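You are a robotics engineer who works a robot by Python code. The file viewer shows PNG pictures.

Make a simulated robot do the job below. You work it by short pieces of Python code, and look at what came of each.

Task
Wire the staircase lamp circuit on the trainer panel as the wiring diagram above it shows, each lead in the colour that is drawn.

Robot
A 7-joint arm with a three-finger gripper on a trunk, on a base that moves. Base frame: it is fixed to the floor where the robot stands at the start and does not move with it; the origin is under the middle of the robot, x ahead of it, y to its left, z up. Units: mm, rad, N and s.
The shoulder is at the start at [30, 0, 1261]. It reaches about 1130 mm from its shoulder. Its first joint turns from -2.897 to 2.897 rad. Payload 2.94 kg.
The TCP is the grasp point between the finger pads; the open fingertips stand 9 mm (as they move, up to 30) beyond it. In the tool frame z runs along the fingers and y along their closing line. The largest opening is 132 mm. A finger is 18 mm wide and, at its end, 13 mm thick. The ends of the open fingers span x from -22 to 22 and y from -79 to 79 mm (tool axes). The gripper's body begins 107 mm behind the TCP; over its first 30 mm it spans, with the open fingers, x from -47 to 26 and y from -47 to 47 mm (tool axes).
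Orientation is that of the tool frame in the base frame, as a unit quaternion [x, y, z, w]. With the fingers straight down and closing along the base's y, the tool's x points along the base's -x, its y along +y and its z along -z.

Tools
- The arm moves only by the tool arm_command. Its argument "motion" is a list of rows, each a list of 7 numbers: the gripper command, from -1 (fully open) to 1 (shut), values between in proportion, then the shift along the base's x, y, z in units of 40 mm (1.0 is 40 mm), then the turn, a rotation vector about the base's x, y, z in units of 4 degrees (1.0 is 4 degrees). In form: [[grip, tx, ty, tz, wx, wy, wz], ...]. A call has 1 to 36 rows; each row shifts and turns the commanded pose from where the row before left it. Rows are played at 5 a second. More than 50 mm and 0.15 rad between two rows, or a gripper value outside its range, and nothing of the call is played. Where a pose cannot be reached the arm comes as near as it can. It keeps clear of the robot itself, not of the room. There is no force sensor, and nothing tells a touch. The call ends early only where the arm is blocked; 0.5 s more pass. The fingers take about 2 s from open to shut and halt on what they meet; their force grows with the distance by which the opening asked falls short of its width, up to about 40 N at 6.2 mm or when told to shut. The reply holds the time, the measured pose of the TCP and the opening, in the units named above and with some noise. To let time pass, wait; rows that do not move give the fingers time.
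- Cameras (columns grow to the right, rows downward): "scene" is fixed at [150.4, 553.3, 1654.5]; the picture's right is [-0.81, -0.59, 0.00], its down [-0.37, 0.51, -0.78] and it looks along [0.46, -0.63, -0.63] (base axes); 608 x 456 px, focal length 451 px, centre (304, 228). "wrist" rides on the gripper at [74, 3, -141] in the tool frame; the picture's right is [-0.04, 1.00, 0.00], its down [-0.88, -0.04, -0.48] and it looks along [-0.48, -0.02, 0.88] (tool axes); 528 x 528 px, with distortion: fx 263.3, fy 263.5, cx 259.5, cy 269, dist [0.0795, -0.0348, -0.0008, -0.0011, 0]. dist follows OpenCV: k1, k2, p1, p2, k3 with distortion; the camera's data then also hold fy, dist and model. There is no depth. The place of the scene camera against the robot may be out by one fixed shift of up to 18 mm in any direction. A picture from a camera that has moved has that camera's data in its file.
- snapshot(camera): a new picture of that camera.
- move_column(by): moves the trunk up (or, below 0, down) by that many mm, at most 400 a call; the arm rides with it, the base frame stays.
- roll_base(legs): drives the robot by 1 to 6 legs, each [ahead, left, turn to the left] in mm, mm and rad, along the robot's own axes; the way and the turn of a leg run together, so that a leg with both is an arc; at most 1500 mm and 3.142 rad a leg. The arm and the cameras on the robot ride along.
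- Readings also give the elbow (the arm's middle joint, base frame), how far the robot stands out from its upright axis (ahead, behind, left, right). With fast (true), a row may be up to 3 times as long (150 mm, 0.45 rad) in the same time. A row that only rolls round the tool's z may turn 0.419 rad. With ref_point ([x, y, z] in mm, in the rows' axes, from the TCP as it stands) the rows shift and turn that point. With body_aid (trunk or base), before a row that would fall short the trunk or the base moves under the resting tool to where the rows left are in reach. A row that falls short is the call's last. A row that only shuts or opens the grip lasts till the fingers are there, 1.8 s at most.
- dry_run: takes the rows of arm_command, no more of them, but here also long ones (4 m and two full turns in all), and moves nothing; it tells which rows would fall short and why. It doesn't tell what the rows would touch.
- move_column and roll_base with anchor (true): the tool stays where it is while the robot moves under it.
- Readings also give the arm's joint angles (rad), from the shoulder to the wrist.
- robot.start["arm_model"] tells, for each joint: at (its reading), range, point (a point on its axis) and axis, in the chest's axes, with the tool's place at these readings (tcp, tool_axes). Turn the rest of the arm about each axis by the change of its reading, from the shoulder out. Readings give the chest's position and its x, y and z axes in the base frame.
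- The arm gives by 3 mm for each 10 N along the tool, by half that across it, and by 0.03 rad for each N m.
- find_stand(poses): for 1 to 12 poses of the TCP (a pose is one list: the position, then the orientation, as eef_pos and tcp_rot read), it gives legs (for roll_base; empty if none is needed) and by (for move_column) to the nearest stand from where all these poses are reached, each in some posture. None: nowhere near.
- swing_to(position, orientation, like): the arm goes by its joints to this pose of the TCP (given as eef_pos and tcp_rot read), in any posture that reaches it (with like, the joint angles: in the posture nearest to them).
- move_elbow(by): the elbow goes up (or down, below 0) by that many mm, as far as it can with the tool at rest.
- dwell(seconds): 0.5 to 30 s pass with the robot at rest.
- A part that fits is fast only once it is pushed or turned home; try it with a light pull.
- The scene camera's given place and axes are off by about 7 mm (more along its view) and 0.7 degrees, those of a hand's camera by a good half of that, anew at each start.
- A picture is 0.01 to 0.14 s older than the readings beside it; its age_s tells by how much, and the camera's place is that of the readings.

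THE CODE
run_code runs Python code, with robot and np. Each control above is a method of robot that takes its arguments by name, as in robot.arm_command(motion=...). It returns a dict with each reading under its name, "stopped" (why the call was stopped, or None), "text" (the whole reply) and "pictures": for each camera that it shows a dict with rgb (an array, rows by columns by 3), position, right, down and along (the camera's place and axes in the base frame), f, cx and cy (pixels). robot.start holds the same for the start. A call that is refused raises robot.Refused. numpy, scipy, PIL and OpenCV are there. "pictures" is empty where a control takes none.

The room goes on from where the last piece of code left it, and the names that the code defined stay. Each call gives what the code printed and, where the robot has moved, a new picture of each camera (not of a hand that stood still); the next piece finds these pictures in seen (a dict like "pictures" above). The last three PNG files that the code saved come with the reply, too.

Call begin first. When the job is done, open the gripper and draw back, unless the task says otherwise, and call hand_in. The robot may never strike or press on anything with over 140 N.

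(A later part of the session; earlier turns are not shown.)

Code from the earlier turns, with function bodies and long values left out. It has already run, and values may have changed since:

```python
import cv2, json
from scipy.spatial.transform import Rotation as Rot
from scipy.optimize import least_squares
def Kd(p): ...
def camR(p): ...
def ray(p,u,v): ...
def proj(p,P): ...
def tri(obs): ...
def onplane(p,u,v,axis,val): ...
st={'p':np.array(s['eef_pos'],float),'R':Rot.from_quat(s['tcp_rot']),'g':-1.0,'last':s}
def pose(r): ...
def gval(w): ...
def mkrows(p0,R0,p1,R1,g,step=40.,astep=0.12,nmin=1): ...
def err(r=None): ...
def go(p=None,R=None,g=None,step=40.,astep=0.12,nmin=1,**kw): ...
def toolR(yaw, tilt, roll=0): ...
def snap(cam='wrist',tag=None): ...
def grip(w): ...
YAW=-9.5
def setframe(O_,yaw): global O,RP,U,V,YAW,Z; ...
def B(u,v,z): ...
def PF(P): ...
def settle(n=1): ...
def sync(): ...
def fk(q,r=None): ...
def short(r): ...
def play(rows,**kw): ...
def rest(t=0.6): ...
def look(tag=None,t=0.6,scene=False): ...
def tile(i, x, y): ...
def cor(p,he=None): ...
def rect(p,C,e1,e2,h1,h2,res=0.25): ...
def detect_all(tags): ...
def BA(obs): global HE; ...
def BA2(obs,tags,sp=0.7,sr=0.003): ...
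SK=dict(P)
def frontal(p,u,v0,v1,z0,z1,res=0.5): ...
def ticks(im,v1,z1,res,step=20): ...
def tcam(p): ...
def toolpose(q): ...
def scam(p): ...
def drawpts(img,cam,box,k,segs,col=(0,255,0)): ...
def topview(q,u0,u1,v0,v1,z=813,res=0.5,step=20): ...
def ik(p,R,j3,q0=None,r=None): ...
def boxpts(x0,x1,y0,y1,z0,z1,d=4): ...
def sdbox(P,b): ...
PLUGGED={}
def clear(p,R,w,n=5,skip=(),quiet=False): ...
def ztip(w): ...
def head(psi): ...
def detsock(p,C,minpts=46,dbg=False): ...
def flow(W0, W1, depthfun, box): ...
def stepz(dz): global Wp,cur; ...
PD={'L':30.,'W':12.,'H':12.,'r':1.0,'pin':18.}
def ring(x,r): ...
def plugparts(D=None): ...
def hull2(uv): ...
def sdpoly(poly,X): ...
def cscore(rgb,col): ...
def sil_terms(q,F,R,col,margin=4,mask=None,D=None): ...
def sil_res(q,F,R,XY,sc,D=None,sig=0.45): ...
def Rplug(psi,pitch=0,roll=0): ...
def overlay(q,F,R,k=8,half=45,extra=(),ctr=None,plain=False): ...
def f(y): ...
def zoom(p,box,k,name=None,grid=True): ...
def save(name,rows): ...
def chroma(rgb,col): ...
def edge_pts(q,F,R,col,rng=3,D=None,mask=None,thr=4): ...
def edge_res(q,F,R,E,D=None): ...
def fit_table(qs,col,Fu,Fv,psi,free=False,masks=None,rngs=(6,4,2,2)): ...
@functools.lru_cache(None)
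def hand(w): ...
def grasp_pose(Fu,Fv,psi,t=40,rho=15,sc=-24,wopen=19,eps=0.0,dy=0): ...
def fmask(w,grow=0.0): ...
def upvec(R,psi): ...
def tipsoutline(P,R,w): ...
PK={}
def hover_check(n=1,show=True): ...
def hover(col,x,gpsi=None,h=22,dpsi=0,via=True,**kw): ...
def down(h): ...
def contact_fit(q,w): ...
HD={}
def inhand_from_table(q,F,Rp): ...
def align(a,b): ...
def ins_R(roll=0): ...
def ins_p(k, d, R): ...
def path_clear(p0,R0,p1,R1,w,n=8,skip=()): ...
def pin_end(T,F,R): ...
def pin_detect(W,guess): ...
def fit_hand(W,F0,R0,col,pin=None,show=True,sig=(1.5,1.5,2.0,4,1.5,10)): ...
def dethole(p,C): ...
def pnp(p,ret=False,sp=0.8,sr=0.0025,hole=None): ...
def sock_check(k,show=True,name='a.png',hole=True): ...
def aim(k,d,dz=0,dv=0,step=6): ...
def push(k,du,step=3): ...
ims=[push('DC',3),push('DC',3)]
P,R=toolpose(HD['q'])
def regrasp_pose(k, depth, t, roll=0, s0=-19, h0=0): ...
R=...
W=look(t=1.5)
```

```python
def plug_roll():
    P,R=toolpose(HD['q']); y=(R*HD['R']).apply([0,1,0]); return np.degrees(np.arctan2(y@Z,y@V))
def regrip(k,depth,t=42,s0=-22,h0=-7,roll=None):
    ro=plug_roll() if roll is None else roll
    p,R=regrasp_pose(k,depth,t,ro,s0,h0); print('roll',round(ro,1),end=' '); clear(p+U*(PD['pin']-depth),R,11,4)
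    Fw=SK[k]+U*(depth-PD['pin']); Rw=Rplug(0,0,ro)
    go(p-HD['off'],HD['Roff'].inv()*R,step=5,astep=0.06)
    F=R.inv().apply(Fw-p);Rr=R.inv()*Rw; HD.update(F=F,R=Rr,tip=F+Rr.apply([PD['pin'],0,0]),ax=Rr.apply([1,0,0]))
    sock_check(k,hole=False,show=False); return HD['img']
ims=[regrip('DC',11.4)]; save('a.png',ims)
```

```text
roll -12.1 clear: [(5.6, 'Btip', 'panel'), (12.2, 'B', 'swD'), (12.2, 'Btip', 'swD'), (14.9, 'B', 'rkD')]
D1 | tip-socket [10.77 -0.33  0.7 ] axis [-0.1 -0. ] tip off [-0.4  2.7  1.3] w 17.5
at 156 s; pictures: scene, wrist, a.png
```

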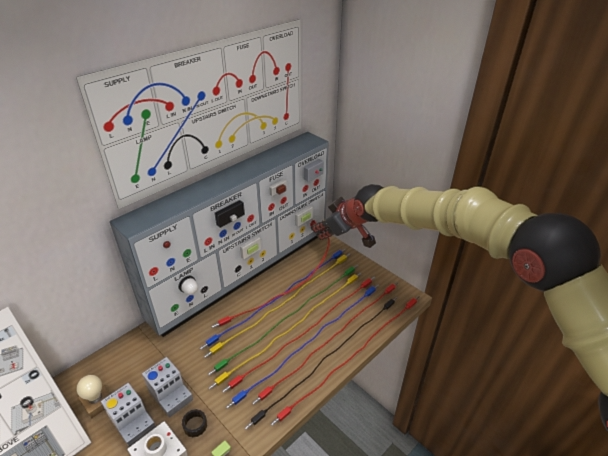

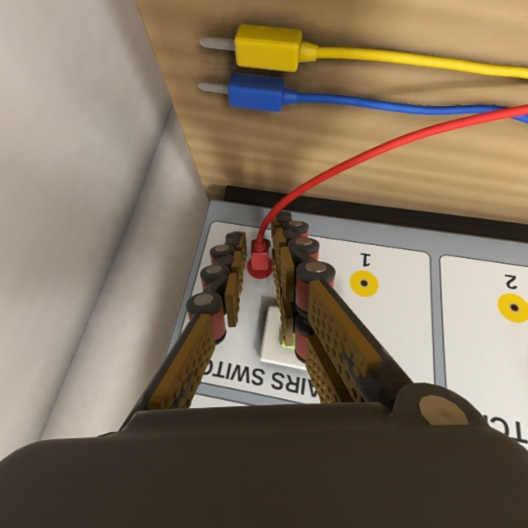

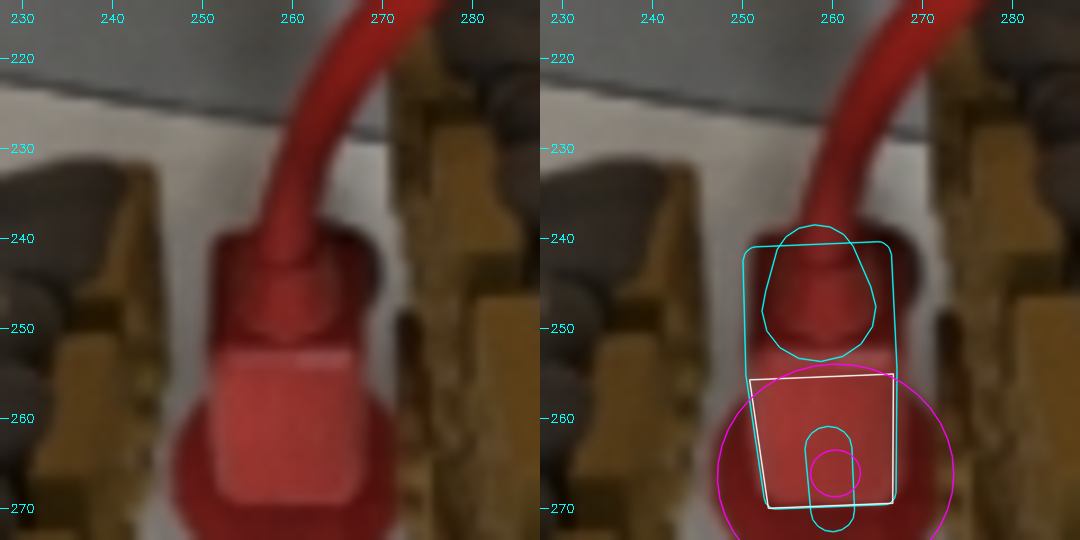

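```python
go(st['p']+V*0.5)
grip(7); sock_check('DC',hole=False,show=False); ims=[HD['img']]
for du in(3,3,2,2): ims.append(push('DC',du))
save('a.png',[ims[0],ims[2],ims[4]])
```

```text
D1 | tip-socket [11.22  0.1   0.31] axis [-0.1 -0.2] tip off [0.  2.6 0.9] w 12.1
D1 | tip-socket [12.22  0.07  0.43] axis [-0.3 -0.1] tip off [-2.   2.6  1. ] w 12.1
D1 | tip-socket [15.88  0.24  0.03] axis [-0.3 -0.2] tip off [-1.3  2.8  0.6] w 12.1
D1 | tip-socket [17.36  0.15  0.1 ] axis [-0.3 -0.3] tip off [-1.8  2.7  0.7] w 12.1
D1 | tip-socket [17.3  -0.1   0.53] axis [-0.3 -0.5] tip off [-3.9  2.4  1.1] w 12.1
at 163 s; pictures: scene, wrist, a.png
```

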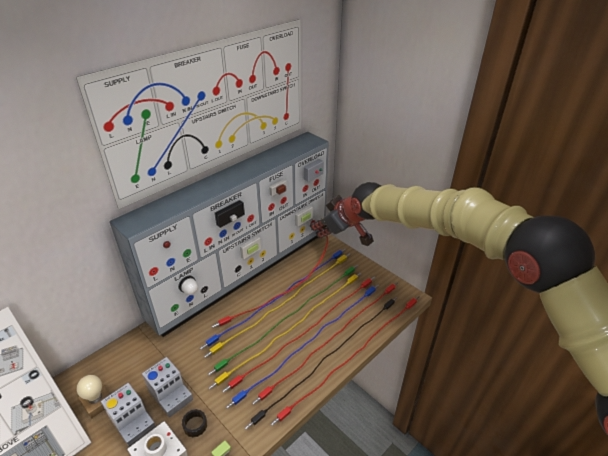

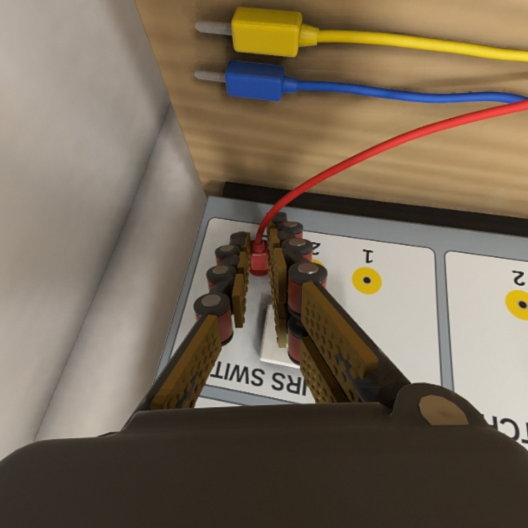

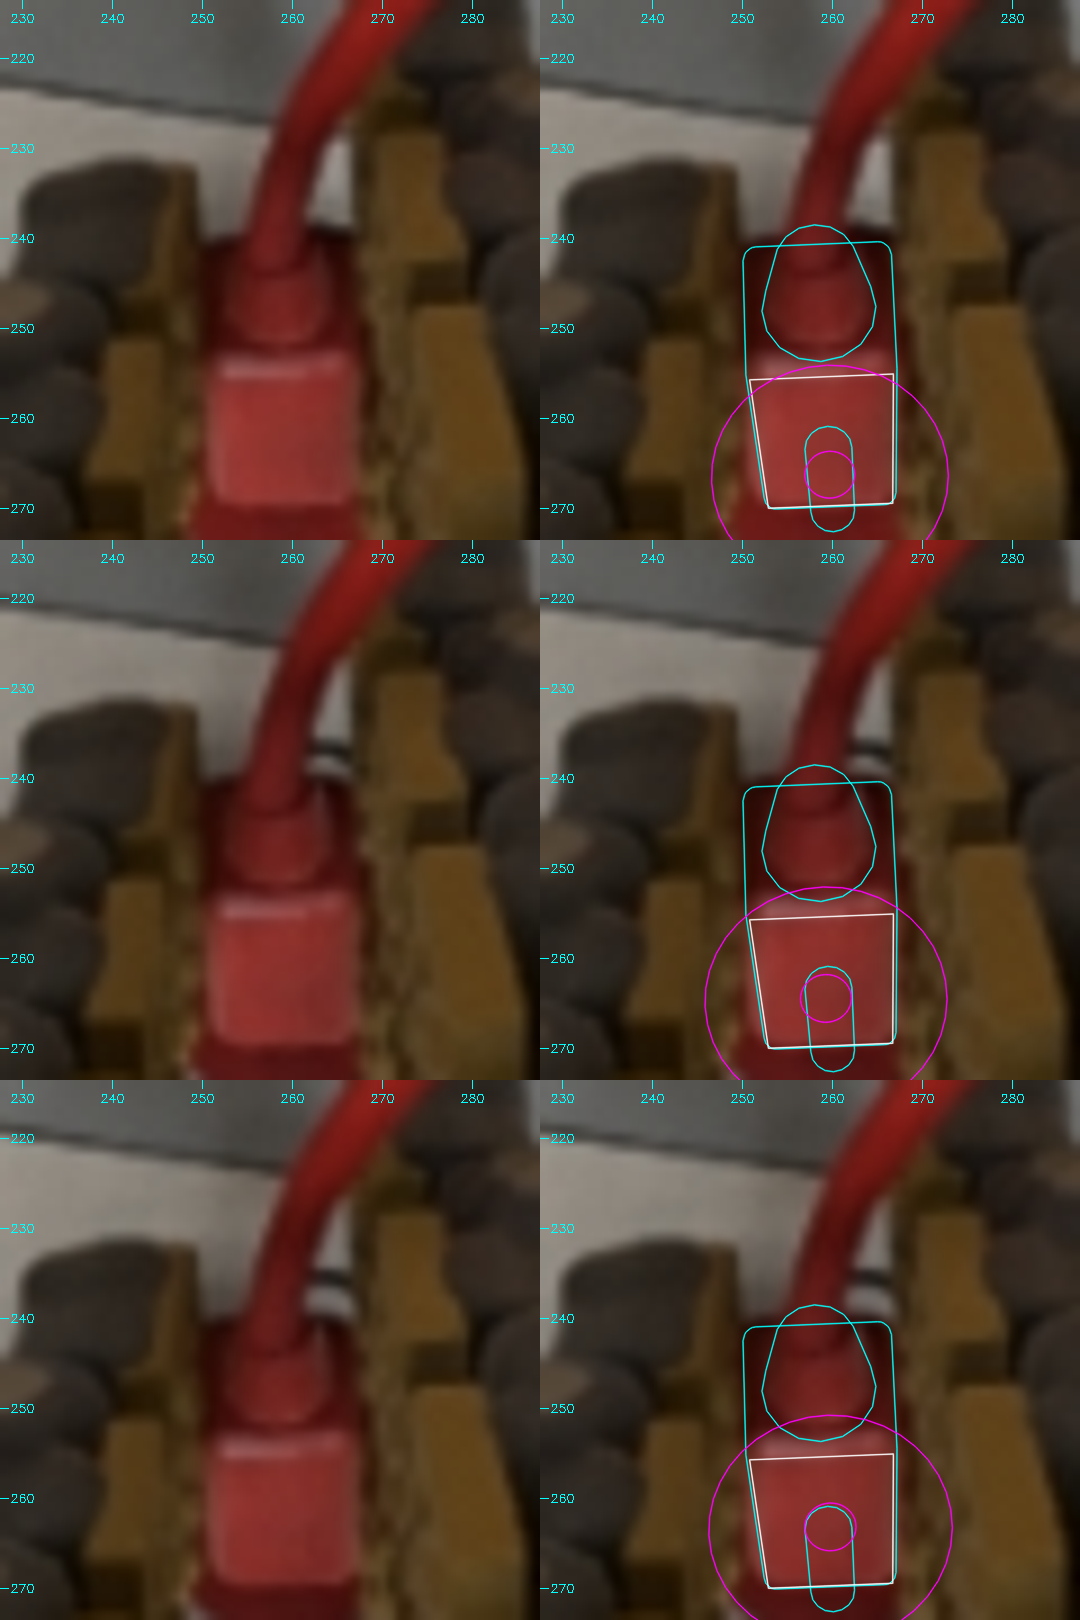

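```python
def relmove(q0,W1,w=13):
    g0=cv2.cvtColor(q0['rgb'],cv2.COLOR_RGB2GRAY);g1=cv2.cvtColor(W1['rgb'],cv2.COLOR_RGB2GRAY)
    m=cv2.erode(fmask(w).astype(np.uint8),np.ones((19,19),np.uint8)); m[200:402,235:285]=0
    p0=cv2.goodFeaturesToTrack(g0,120,0.03,7,mask=m)
    p1,ok,_=cv2.calcOpticalFlowPyrLK(g0,g1,p0,None,winSize=(15,15),maxLevel=2)
    P3=[];uv=[]
    for a,b,o in zip(p0[:,0],p1[:,0],ok[:,0]):
        o_,r_=ray(q0,*a); X=o_+r_*(-PF(o_)[0])/(r_@U)
        if not o or r_@U<=0: continue
        if X[2]<822:
            X=o_+r_*(808-o_[2])/r_[2]
        if -270<PF(X)[1]<285: P3.append(X);uv.append(b)
    P3=np.array(P3);uv=np.array(uv);sc=np.array([5,5,5,.01,.01,.01])
    sol=least_squares(lambda x:np.concatenate([((proj(cor(q0,x*sc),P3)-uv)/0.15).ravel(),x]),np.zeros(6),loss='cauchy',f_scale=1)
    q1=cor(q0,sol.x*sc);q1['rgb']=W1['rgb']
    P0,R0=toolpose(q0);P1,R1=toolpose(q1)
    return ((P1+R1.apply(HD['F']))-(P0+R0.apply(HD['F'])))@RP,len(P3)
qa=HD['q']
for du in(2.0,-3,-3,-1.5,5):
    go(st['p']+U*du,step=3); W=look(); print(du,relmove(qa,W))
```

```text
2.0 (array([ 0.03 , -0.061,  0.054]), 19)
-3 (array([ 0.005, -0.05 ,  0.043]), 19)
-3 (array([ 0.182, -0.029, -0.056]), 19)
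-1.5 (array([ 0.157, -0.09 , -0.235]), 19)
5 (array([-0.019, -0.085,  0.02 ]), 19)
at 168 s; pictures: scene, wrist
```

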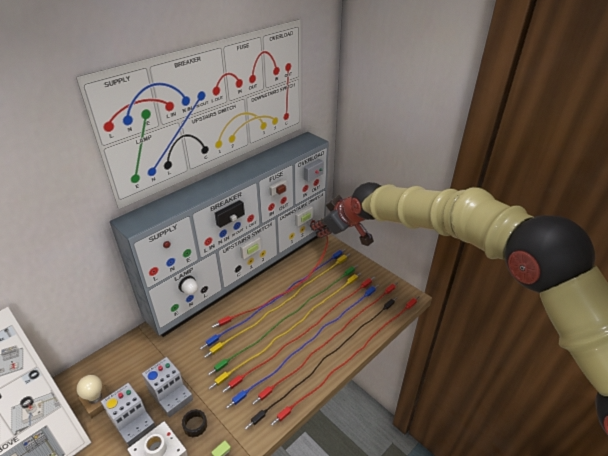

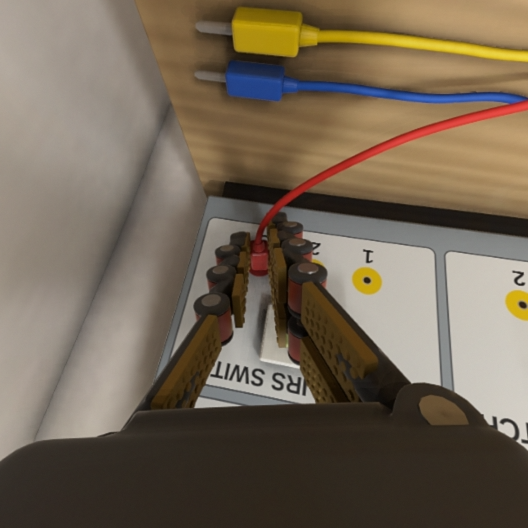

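```python
go(st['p']-U*2.5); grip(21)
go(st['p']-st['R'].apply([0,0,1])*35+st['R'].apply([-1,0,0])*8,step=12)
PLUGGED['DC']='red'
p,R=B(-90,-120,930),toolR(YAW-55,30); print(path_clear(st['p'],st['R'],p,R,21))
go(p,R,gval(60)); Ws=look(); q,n=pnp(Ws,True); print(n)
def fit_sock(qs,k,col,roll,d0=18.7,masks=None):
    x=np.array([d0,roll,0,0.])
    def mk(y): R=Rplug(y[2],y[3],y[1]); return SK[k]+R.apply([y[0]-PD['pin'],0,0]),R
    for rg in(4,2,2):
        T=[edge_pts(q,*mk(x),col,rg,mask=fmask(q['r']['grip_width'])) for q in qs]
        sol=least_squares(lambda y:np.concatenate([edge_res(q,*mk(y),t) for q,t in zip(qs,T)]+[(y[1:]-[roll,0,0])*[.05,.3,.3]]),x,loss='soft_l1',f_scale=.3);x=sol.x
    return x,*mk(x)
x,F,Rp=fit_sock([q],'DC','red',-12); print(x); save('a.png',[overlay(q,F,Rp,9,35,plain=True)])
go(B(-170,110,980),toolR(YAW,10)); W=look('top2'); q,n=pnp(W,True); print(n)
save('b.png',[topview(q,-250,10,-250,330)])
```

```text
[9.0, 9.7, 10.7, 12.5, 15.3, 19.1, 24.8, 31.8, 39.6]
['U2']
[ 22.796 -10.221  -0.232   2.894]
['LL', 'UC', 'D1', 'D2']
at 176 s; pictures: scene, wrist, a.png, b.png
```

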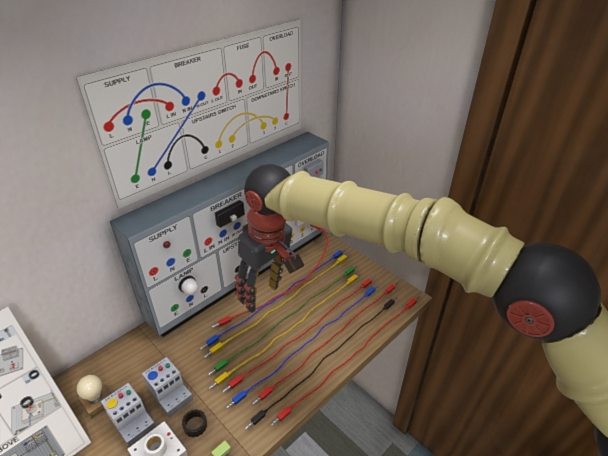

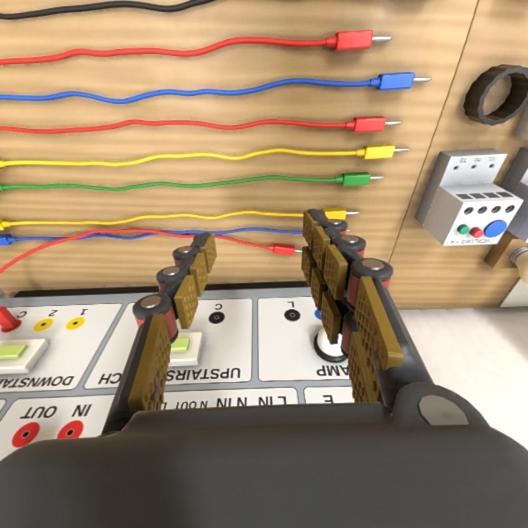

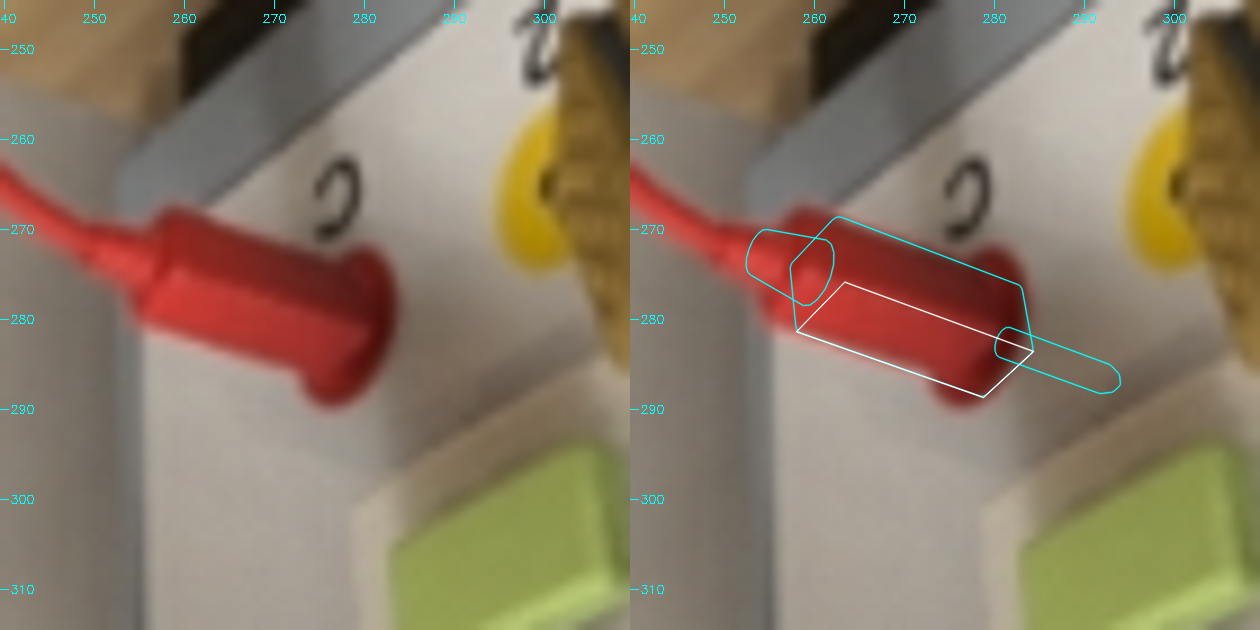

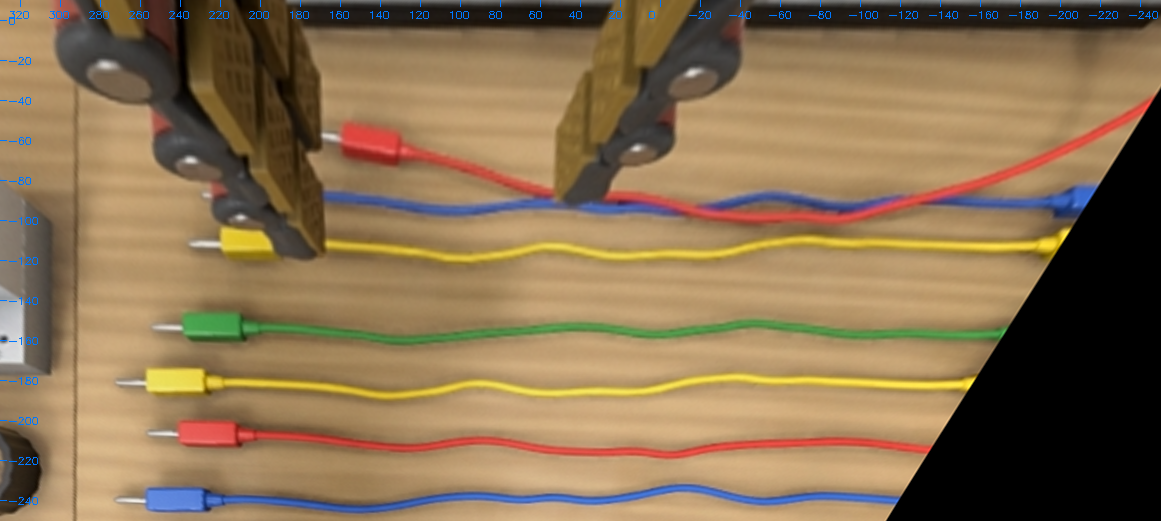

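```python
x,F,Rp,e=fit_table([q],'red',-57,160,79,masks=[fmask(60)]); print(x,e)
for t,rho,psi in((40,14,x[2]),(40,14,70),(40,14,65),(38,10,72),(38,10,68),(36,7,72),(36,7,76)):
    Fg=PF(B(x[0],x[1],0)+(head(x[2])-head(psi))*-24)
    p,R,dep=grasp_pose(Fg[0],Fg[1],psi,t,rho); print(t,rho,round(psi),round(dep,1),end=' '); clear(p,R,19,4,skip=('table',))
```

```text
[-55.269 159.446  79.095] (39, 0.08)
40 14 79 6.0 clear: [(-12.5, 'wrist', 'panel'), (-8.0, 'wrist', 'cap'), (-7.2, 'palm', 'panel'), (-6.3, 'palm', 'rkU')]
40 14 70 6.0 clear: [(-2.1, 'palm', 'swU'), (-2.1, 'palm', 'rkU'), (2.2, 'wrist', 'cap'), (7.7, 'T', 'swU')]
40 14 65 6.0 clear: [(3.3, 'palm', 'rkU'), (5.7, 'palm', 'swU'), (15.4, 'T', 'swU'), (15.7, 'palm', 'panel')]
38 10 72 5.4 clear: [(3.4, 'palm', 'swU'), (3.5, 'palm', 'rkU'), (8.8, 'wrist', 'cap'), (11.5, 'palm', 'panel')]
38 10 68 5.4 clear: [(8.1, 'palm', 'swU'), (9.0, 'palm', 'rkU'), (16.6, 'palm', 'panel'), (17.1, 'T', 'swU')]
36 7 72 4.9 clear: [(10.1, 'palm', 'rkU'), (11.1, 'palm', 'swU'), (15.7, 'palm', 'panel'), (18.3, 'T', 'swU')]
36 7 76 4.9 clear: [(3.8, 'palm', 'rkU'), (5.6, 'palm', 'swU'), (11.3, 'palm', 'panel'), (11.6, 'wrist', 'cap')]
at 176 s; pictures: none, as the robot has not moved
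```

```python
def hover(col,x,gpsi=None,h=22,dpsi=0,via=True,hv=60,**kw):
    PK.clear(); PK.update(col=col,x=x,gpsi=gpsi,kw=kw,dpsi=dpsi); w=kw.get('wopen',19)
    psi=x[2]+dpsi if gpsi is None else gpsi
    Fg=PF(B(x[0],x[1],0)+(head(x[2])-head(psi))*kw.get('sc',-24))
    pg,Rg,dep=grasp_pose(Fg[0],Fg[1],psi,**kw); clear(pg,Rg,w,5,skip=('table',))
    up=upvec(Rg,psi); c=[clear(pg+up*h,Rg,w,quiet=True)]
    pv=pg+up*h+Z*(hv-h)-U*max(0,min(25,(PF(pg)[0]+130)/2))
    if via: c+=path_clear(st['p'],st['R'],pv,Rg,w)+path_clear(pv,Rg,pg+up*h,Rg,w,3)
    print('path',c); assert min(c)>2
    if via: go(pv,Rg,gval(w))
    r=go(pg+up*h,Rg,gval(w),step=20); print(r['joint angles'],r['grip_width'])
    hover_check()
hover('red',tuple(x),gpsi=72,t=37,rho=7,sc=-25,wopen=19,h=16)
```

```text
clear: [(9.9, 'palm', 'rkU'), (10.7, 'palm', 'swU'), (16.7, 'palm', 'panel'), (18.1, 'T', 'swU'), (18.6, 'T', 'rkU')]
path [np.float64(10.185776939712648), 120.9, 108.8, 96.5, 84.4, 72.9, 62.4, 49.7, 37.1, 28.4, 28.4, 21.8, 19.6, 10.2]
[0.22, 1.157, -0.003, 0.559, 0.668, 1.396, -1.388] 18.4
sockets ['LE', 'UC'] fit [-56.623 159.203  79.809] (65, 0.38) to go (fwd,left,up) [ -4.184  -0.243 -16.965] rot [-0.13  -0.041 -0.097] off [0.128 3.717 0.988] depth 4.8
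at 182 s; pictures: scene, wrist, a.png
```

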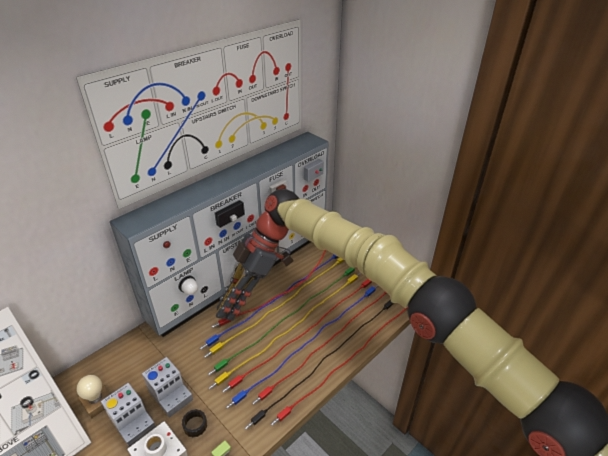

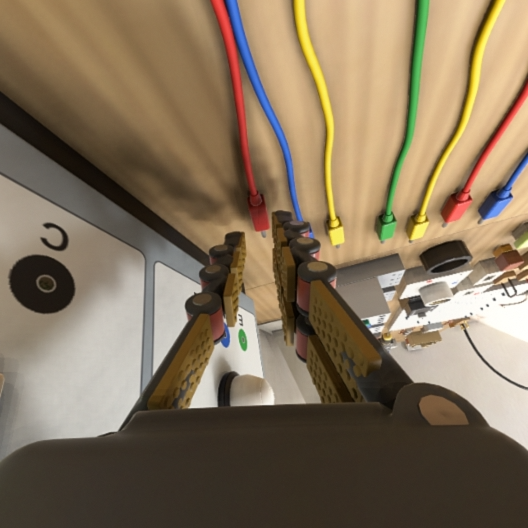

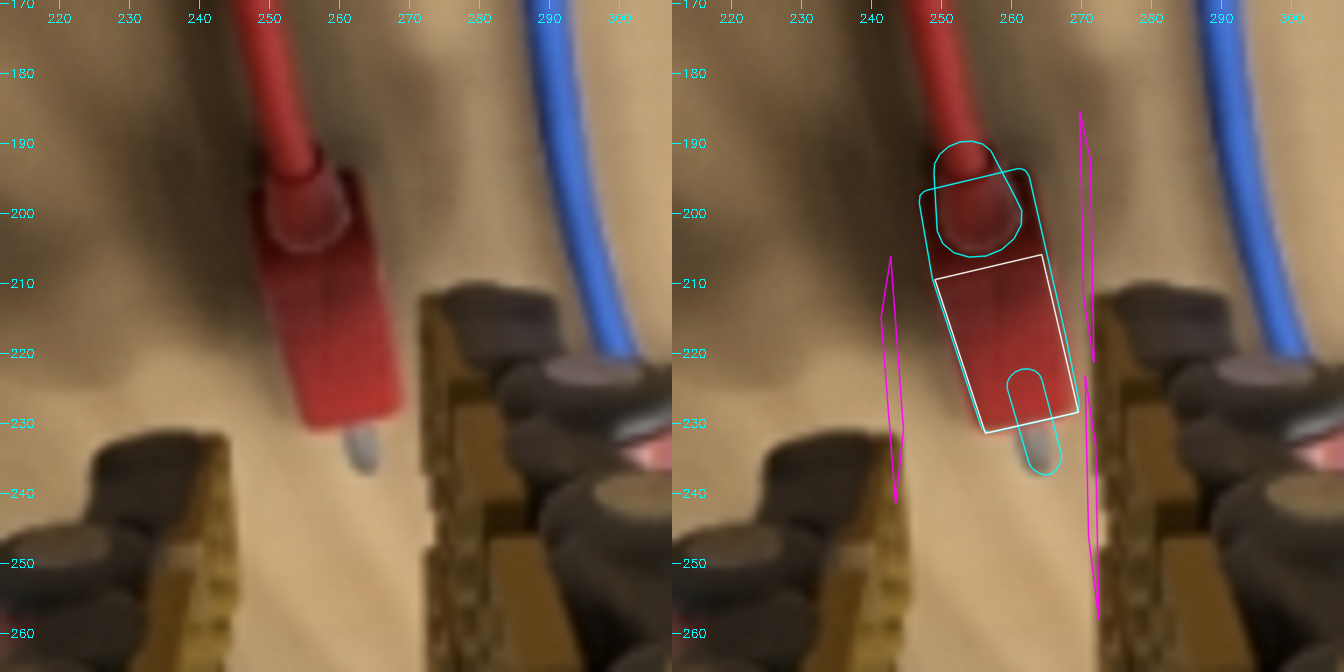

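```python
def descend(press=0.7):
    up=upvec(PK['Rg'],PK['psi'])
    c1=PK['pg']-PK['off']; Rc=PK['Roff'].inv()*PK['Rg']
    go(c1+up*8,Rc,step=8); PK['x']=PK['fit']; hover_check(show=False)
    c2=PK['pg']-PK['off']; lf=PK['Rg'].apply([0,1,0]); c=(c1+c2)/2; c=c+lf*((c2-c)@lf)
    go(c-up*press,step=5); PK['x']=PK['fit']; hover_check()
    PK['c']=contact_fit(PK['q'],PK['q']['r']['grip_width']); print('w',PK['q']['r']['grip_width'])
descend()
```

```text
sockets ['LE', 'UC'] fit [-56.006 159.253  79.222] (61, 0.2) to go (fwd,left,up) [-0.095 -1.402 -8.218] rot [-0.097  0.096 -0.172] off [-0.775  4.325  1.374] depth 4.8
sockets ['LE', 'LN', 'UC'] fit [-55.661 159.059  78.664] (60, 0.19) to go (fwd,left,up) [-0.349  0.185 -0.144] rot [-0.149  0.191 -0.171] off [-0.317  4.381  2.082] depth 4.8
low was 0.1 fit [-55.712 158.831  78.64 ] (60, 0.19) sc -24.4 thumb corner above axis 1.6
w 18.4
at 185 s; pictures: scene, wrist, a.png
```

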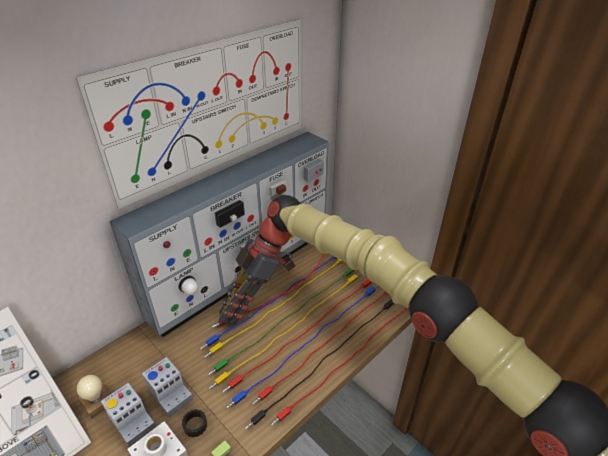

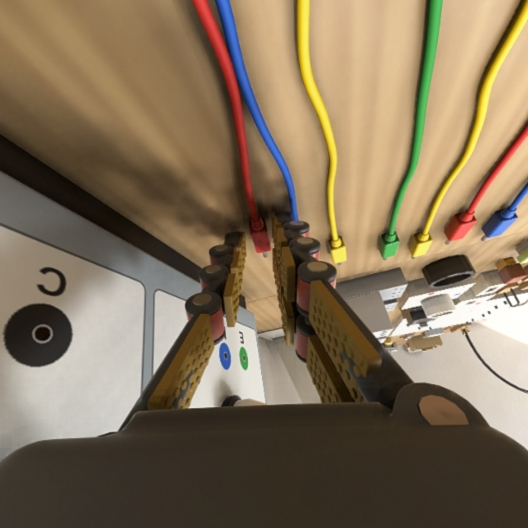

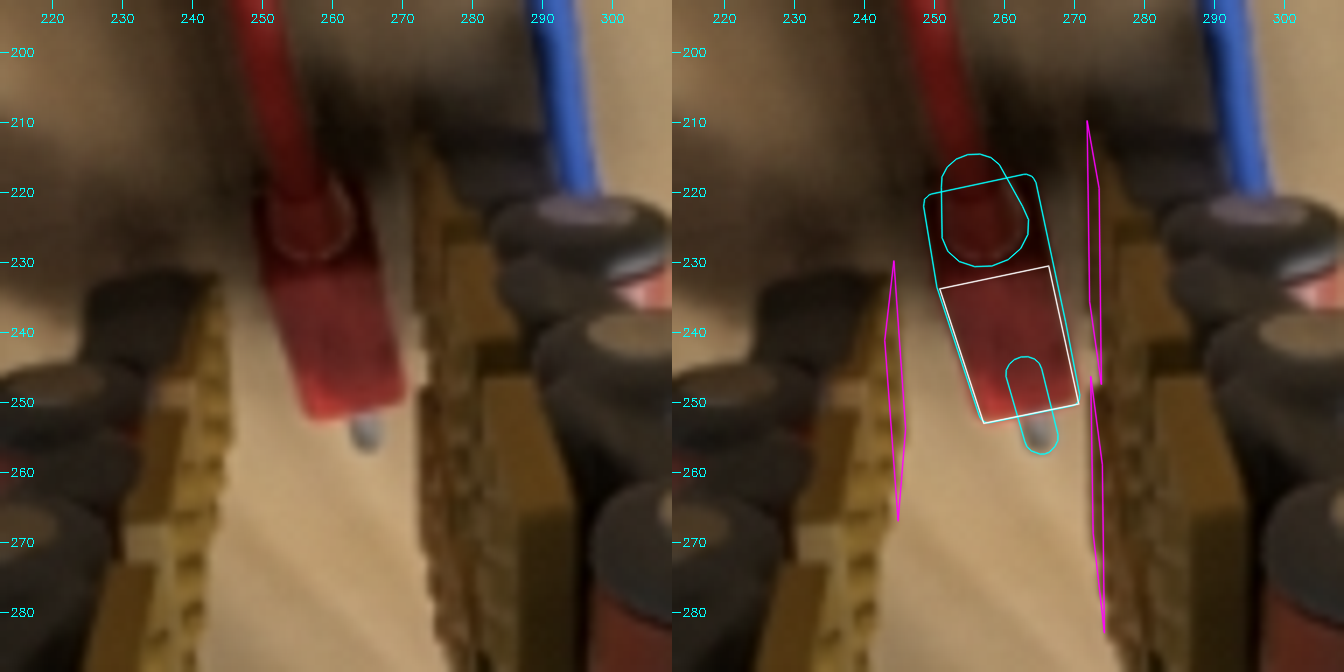

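```python
def close_lift(w=6.5,lift=15,back=5):
    grip(w); Wa=look(); go(st['p']+Z*lift-U*back,step=8); Wb=look(); print('w',Wa['r']['grip_width'],Wb['r']['grip_width'])
    qc,x,F,Rp=PK['c']; F0,R0=inhand_from_table(qc,F,Rp)
    # the pads square the plug up about its rear part
    piv=F0+R0.apply([-24,0,0]); ax=R0.apply([1,0,0]); a2=ax*[1,0,1]; a2/=np.linalg.norm(a2)
    R0=align(ax,a2)*R0; piv[1]=0; F0=piv+R0.apply([24,0,0])
    PK.update(F0=F0,R0=R0,Wb=Wb); fit_hand(Wb,F0,R0,PK['col'])
close_lift()
def maxdepth(k,roll,w=13,cl=2.5):
    R=ins_R(roll); lo,hi=-10,18.7
    for i in range(7):
        m=(lo+hi)/2
        if clear(ins_p(k,m,R),R,w,quiet=True)>cl: lo=m
        else: hi=m
    return round(lo,1)
print({ro:maxdepth('OO',ro) for ro in(-60,-45,-30,-15,0,15,30,45)})
```

```text
w 12.2 12.1
pin seen at [259.968 257.006] 0.25
in hand: change [-0.503 -0.177  0.137  1.227  0.615 -0.555] 58 0.3 tip [-23.673   0.498  54.021] end px [259.877 257.052] tilt 38.8 yaw 1.1
{-60: 15.3, -45: 15.3, -30: 11.5, -15: 7.0, 0: 4.6, 15: -10, 30: -10, 45: -10}
at 188 s; pictures: scene, wrist, b.png
```

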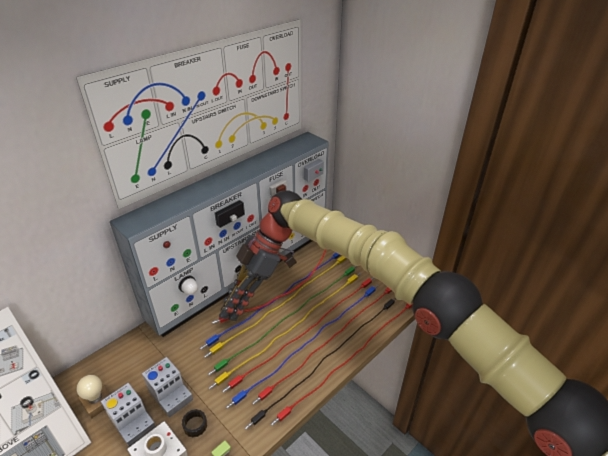

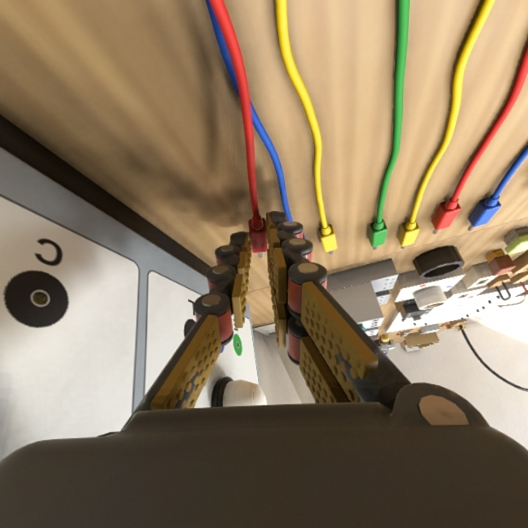

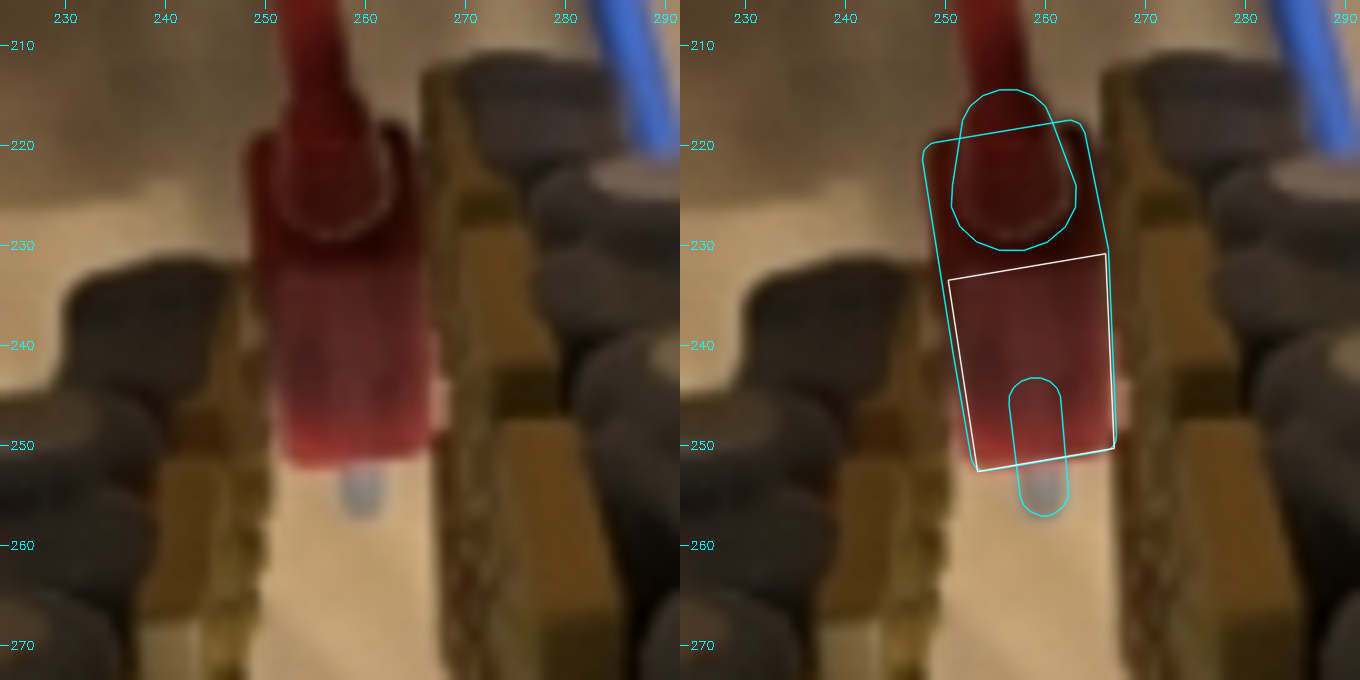

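```python
def slerp(R0,R1,a): return Rot.from_rotvec((R1*R0.inv()).as_rotvec()*a)*R0
def carry(wps,step=20,astep=0.08,skip=()):
    # waypoints: (pin tip in the panel frame, tool rotation)
    p0,R0=st['p'],st['R'];rows=[];cs=[]
    for tip,R in wps:
        p=B(*tip)-R.apply(HD['tip']); cs.append(min(path_clear(p0,R0,p,R,13,6,skip))); rows+=mkrows(p0,R0,p,R,st['g'],step,astep); p0,R0=p,R
    print('path',cs); assert min(cs)>3
    r=play(rows); print(r['joint angles'],r['grip_width']); return r
def tipnow(): return PF(st['p']+st['R'].apply(HD['tip']))
Ri=ins_R(-38);R0_=st['R'];c=PF(SK['OO']); print(tipnow())
carry([((-65,150,880),slerp(R0_,Ri,0.15)),((-50,0,970),slerp(R0_,Ri,0.5)),((-45,-140,1006),slerp(R0_,Ri,0.9)),((-28,c[1],c[2]),Ri)])
W=sock_check('OO')
```

```text
[-52.25  171.211 818.752]
path [13.3, 43.7, 53.7, 33.3]
[0.286, 0.424, 0.323, 1.145, -0.852, 0.567, 0.222] 12.1
D1,D2,OO | tip-socket [-25.7    4.72  -0.37] axis [0.5 0.1] tip off [ 2.3  4.7 -0.4] w 12.1
at 195 s; pictures: scene, wrist, a.png
```

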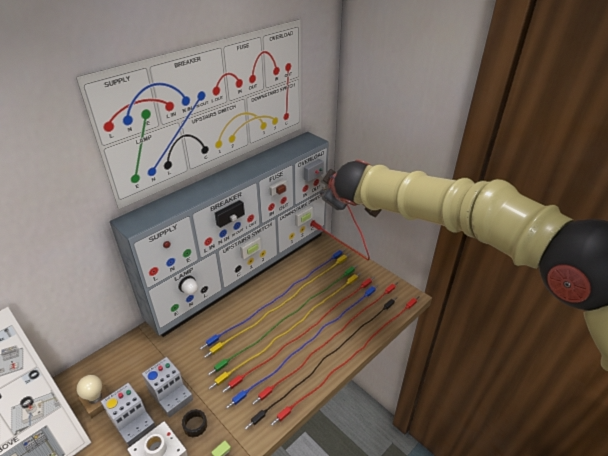

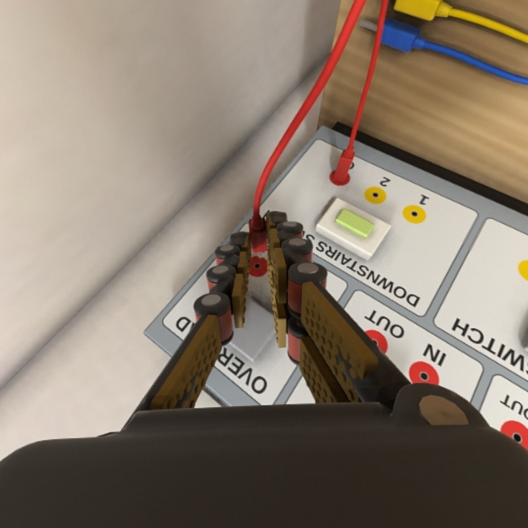

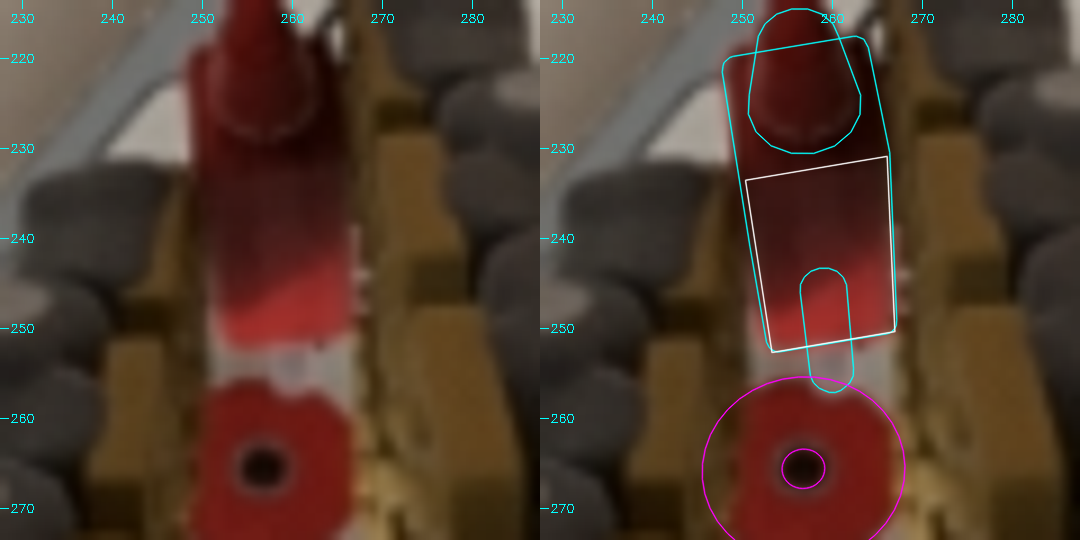

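```python
def aim(k,d,dz=0,dv=0,step=6):
    go(st['p']+U*(d-HD['e'][0])+V*(dv-HD['e'][1])+Z*(dz-HD['e'][2]),step=step); W=sock_check(k,hole=d<-7,show=False); return HD['img']
def approach(k):
    ims=[aim(k,-13),aim(k,-8)]
    if np.hypot(*HD['e'][1:])>0.5: ims[-1]=aim(k,-7.5)
    ims.append(aim(k,-3)); save('a.png',ims)
approach('OO')
```

```text
D1,D2,OO | tip-socket [-12.95  -0.39  -0.16] axis [0.5 0.2] tip off [ 2.4  4.3 -0.5] w 12.1
D1,D2,OO | tip-socket [-8.3   0.44 -0.06] axis [0.5 0.1] tip off [ 2.1  4.8 -0.6] w 12.1
D1,D2 | tip-socket [-2.42 -0.61 -0.4 ] axis [0.5 0.2] tip off [ 2.6  4.2 -1. ] w 12.1
at 199 s; pictures: scene, wrist, a.png
```

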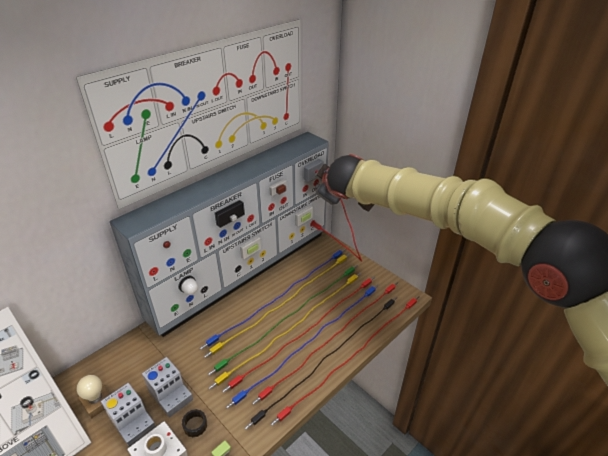

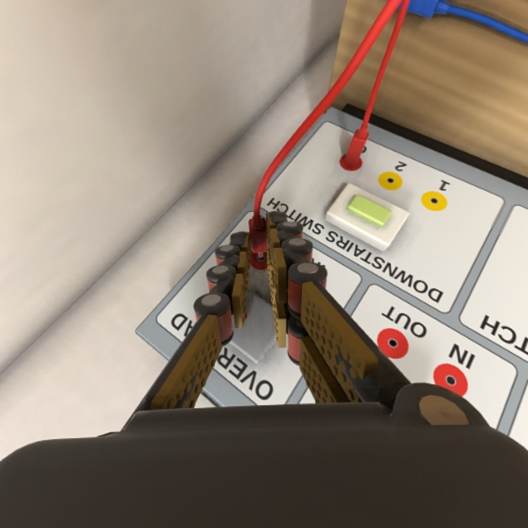

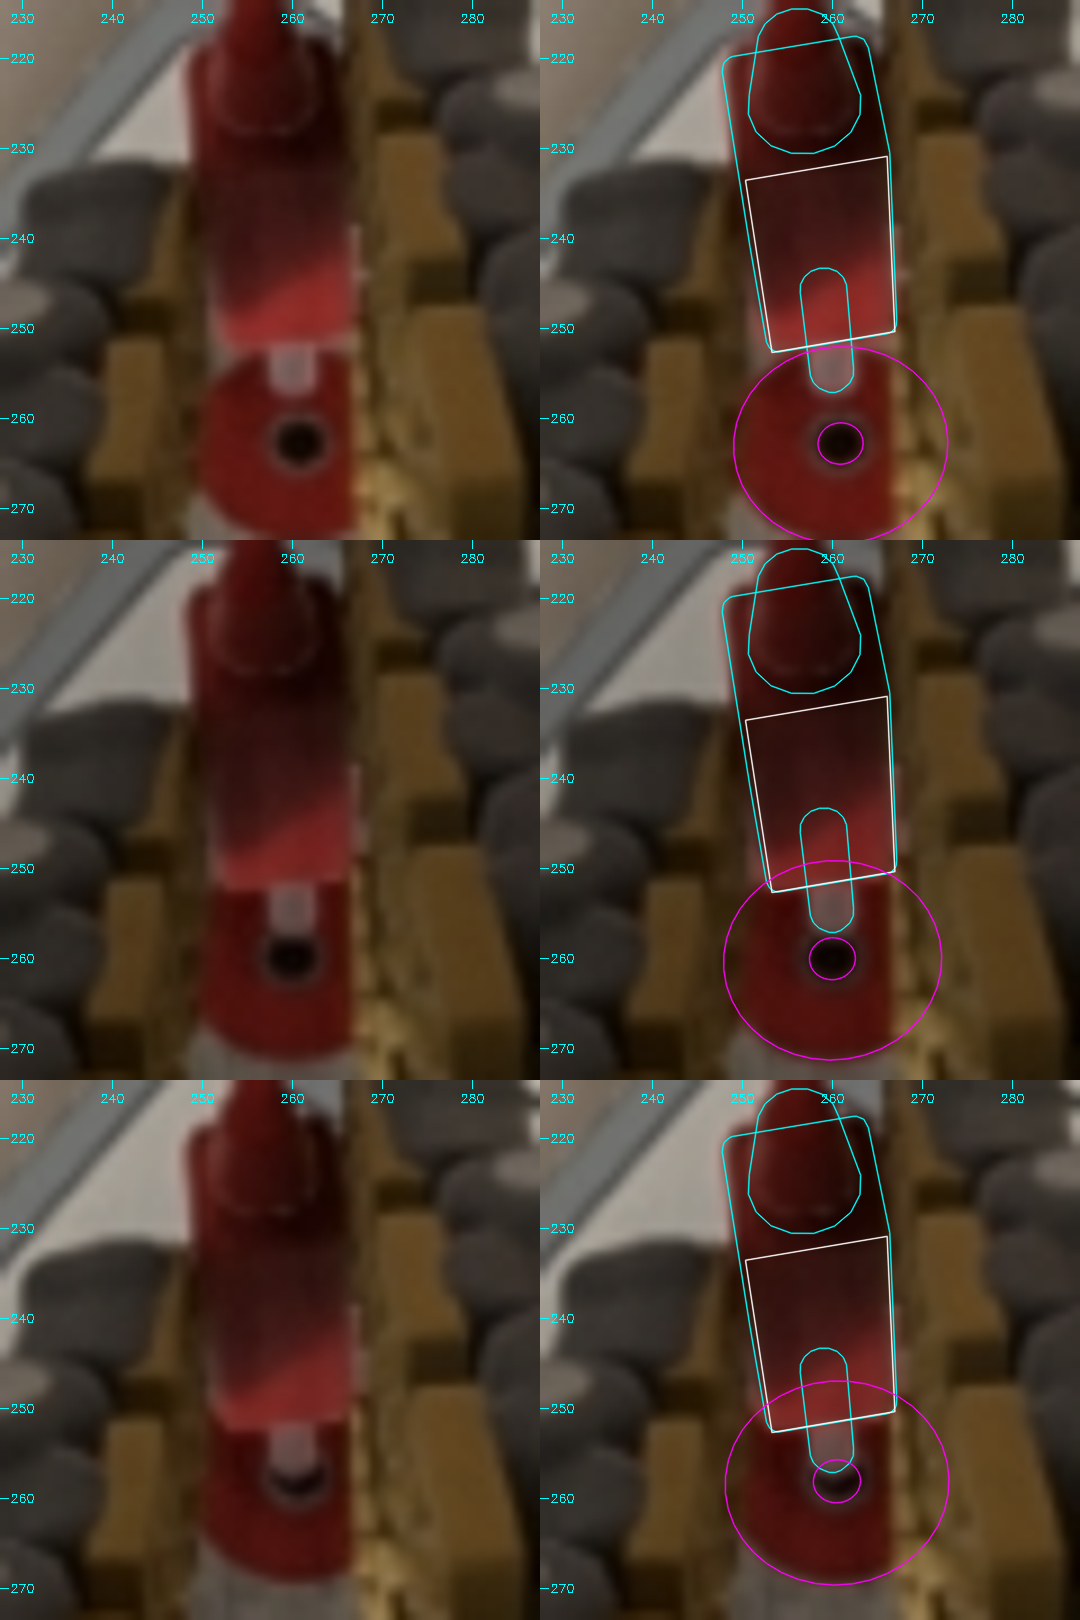

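```python
for k in('FO','FI'): print(detsock(HD['q'],SK[k],dbg=True),proj(HD['q'],SK[k]))
def enter(k,D=12):
    u0=HD['toff']@U; ims=[aim(k,1.0,step=3)]
    while HD['e'][0]<D-1.2:
        lag=u0-HD['toff']@U
        if lag>2.8: print('LAG',lag); break
        ims.append(push(k,min(3.5,D-HD['e'][0])))
    save('a.png',[ims[0],ims[len(ims)//2],ims[-1]]); HD['u0']=u0
enter('OO',12.5)
```

```text
41 0.058826131669528554 10.498652190936557 0.06170732507727266 0.03122390730623858
None [[392.285 342.902]]
34 0.060989929058319375 10.478330760217343 0.1557641410121862 -0.0231463098070531
None [[450.165 380.089]]
FO,D1,D2 | tip-socket [ 0.76 -0.19  0.49] axis [0.5 0.1] tip off [ 2.4  4.  -0.5] w 12.1
FO,D1,D2 | tip-socket [ 3.95 -0.09 -0.02] axis [ 0.5 -0.1] tip off [ 2.1  4.1 -1. ] w 12.1
FO,D1,D2 | tip-socket [ 5.94 -0.01  0.22] axis [ 0.3 -0. ] tip off [ 0.6  4.2 -0.8] w 12.1
FO,D1,D2 | tip-socket [10.26  0.09  0.17] axis [ 0.4 -0.1] tip off [ 1.4  4.2 -0.8] w 12.1
FI,FO,D1,D2 | tip-socket [11.62  0.05  0.3 ] axis [ 0.4 -0. ] tip off [ 0.5  4.2 -0.7] w 12.1
at 206 s; pictures: scene, wrist, a.png
```

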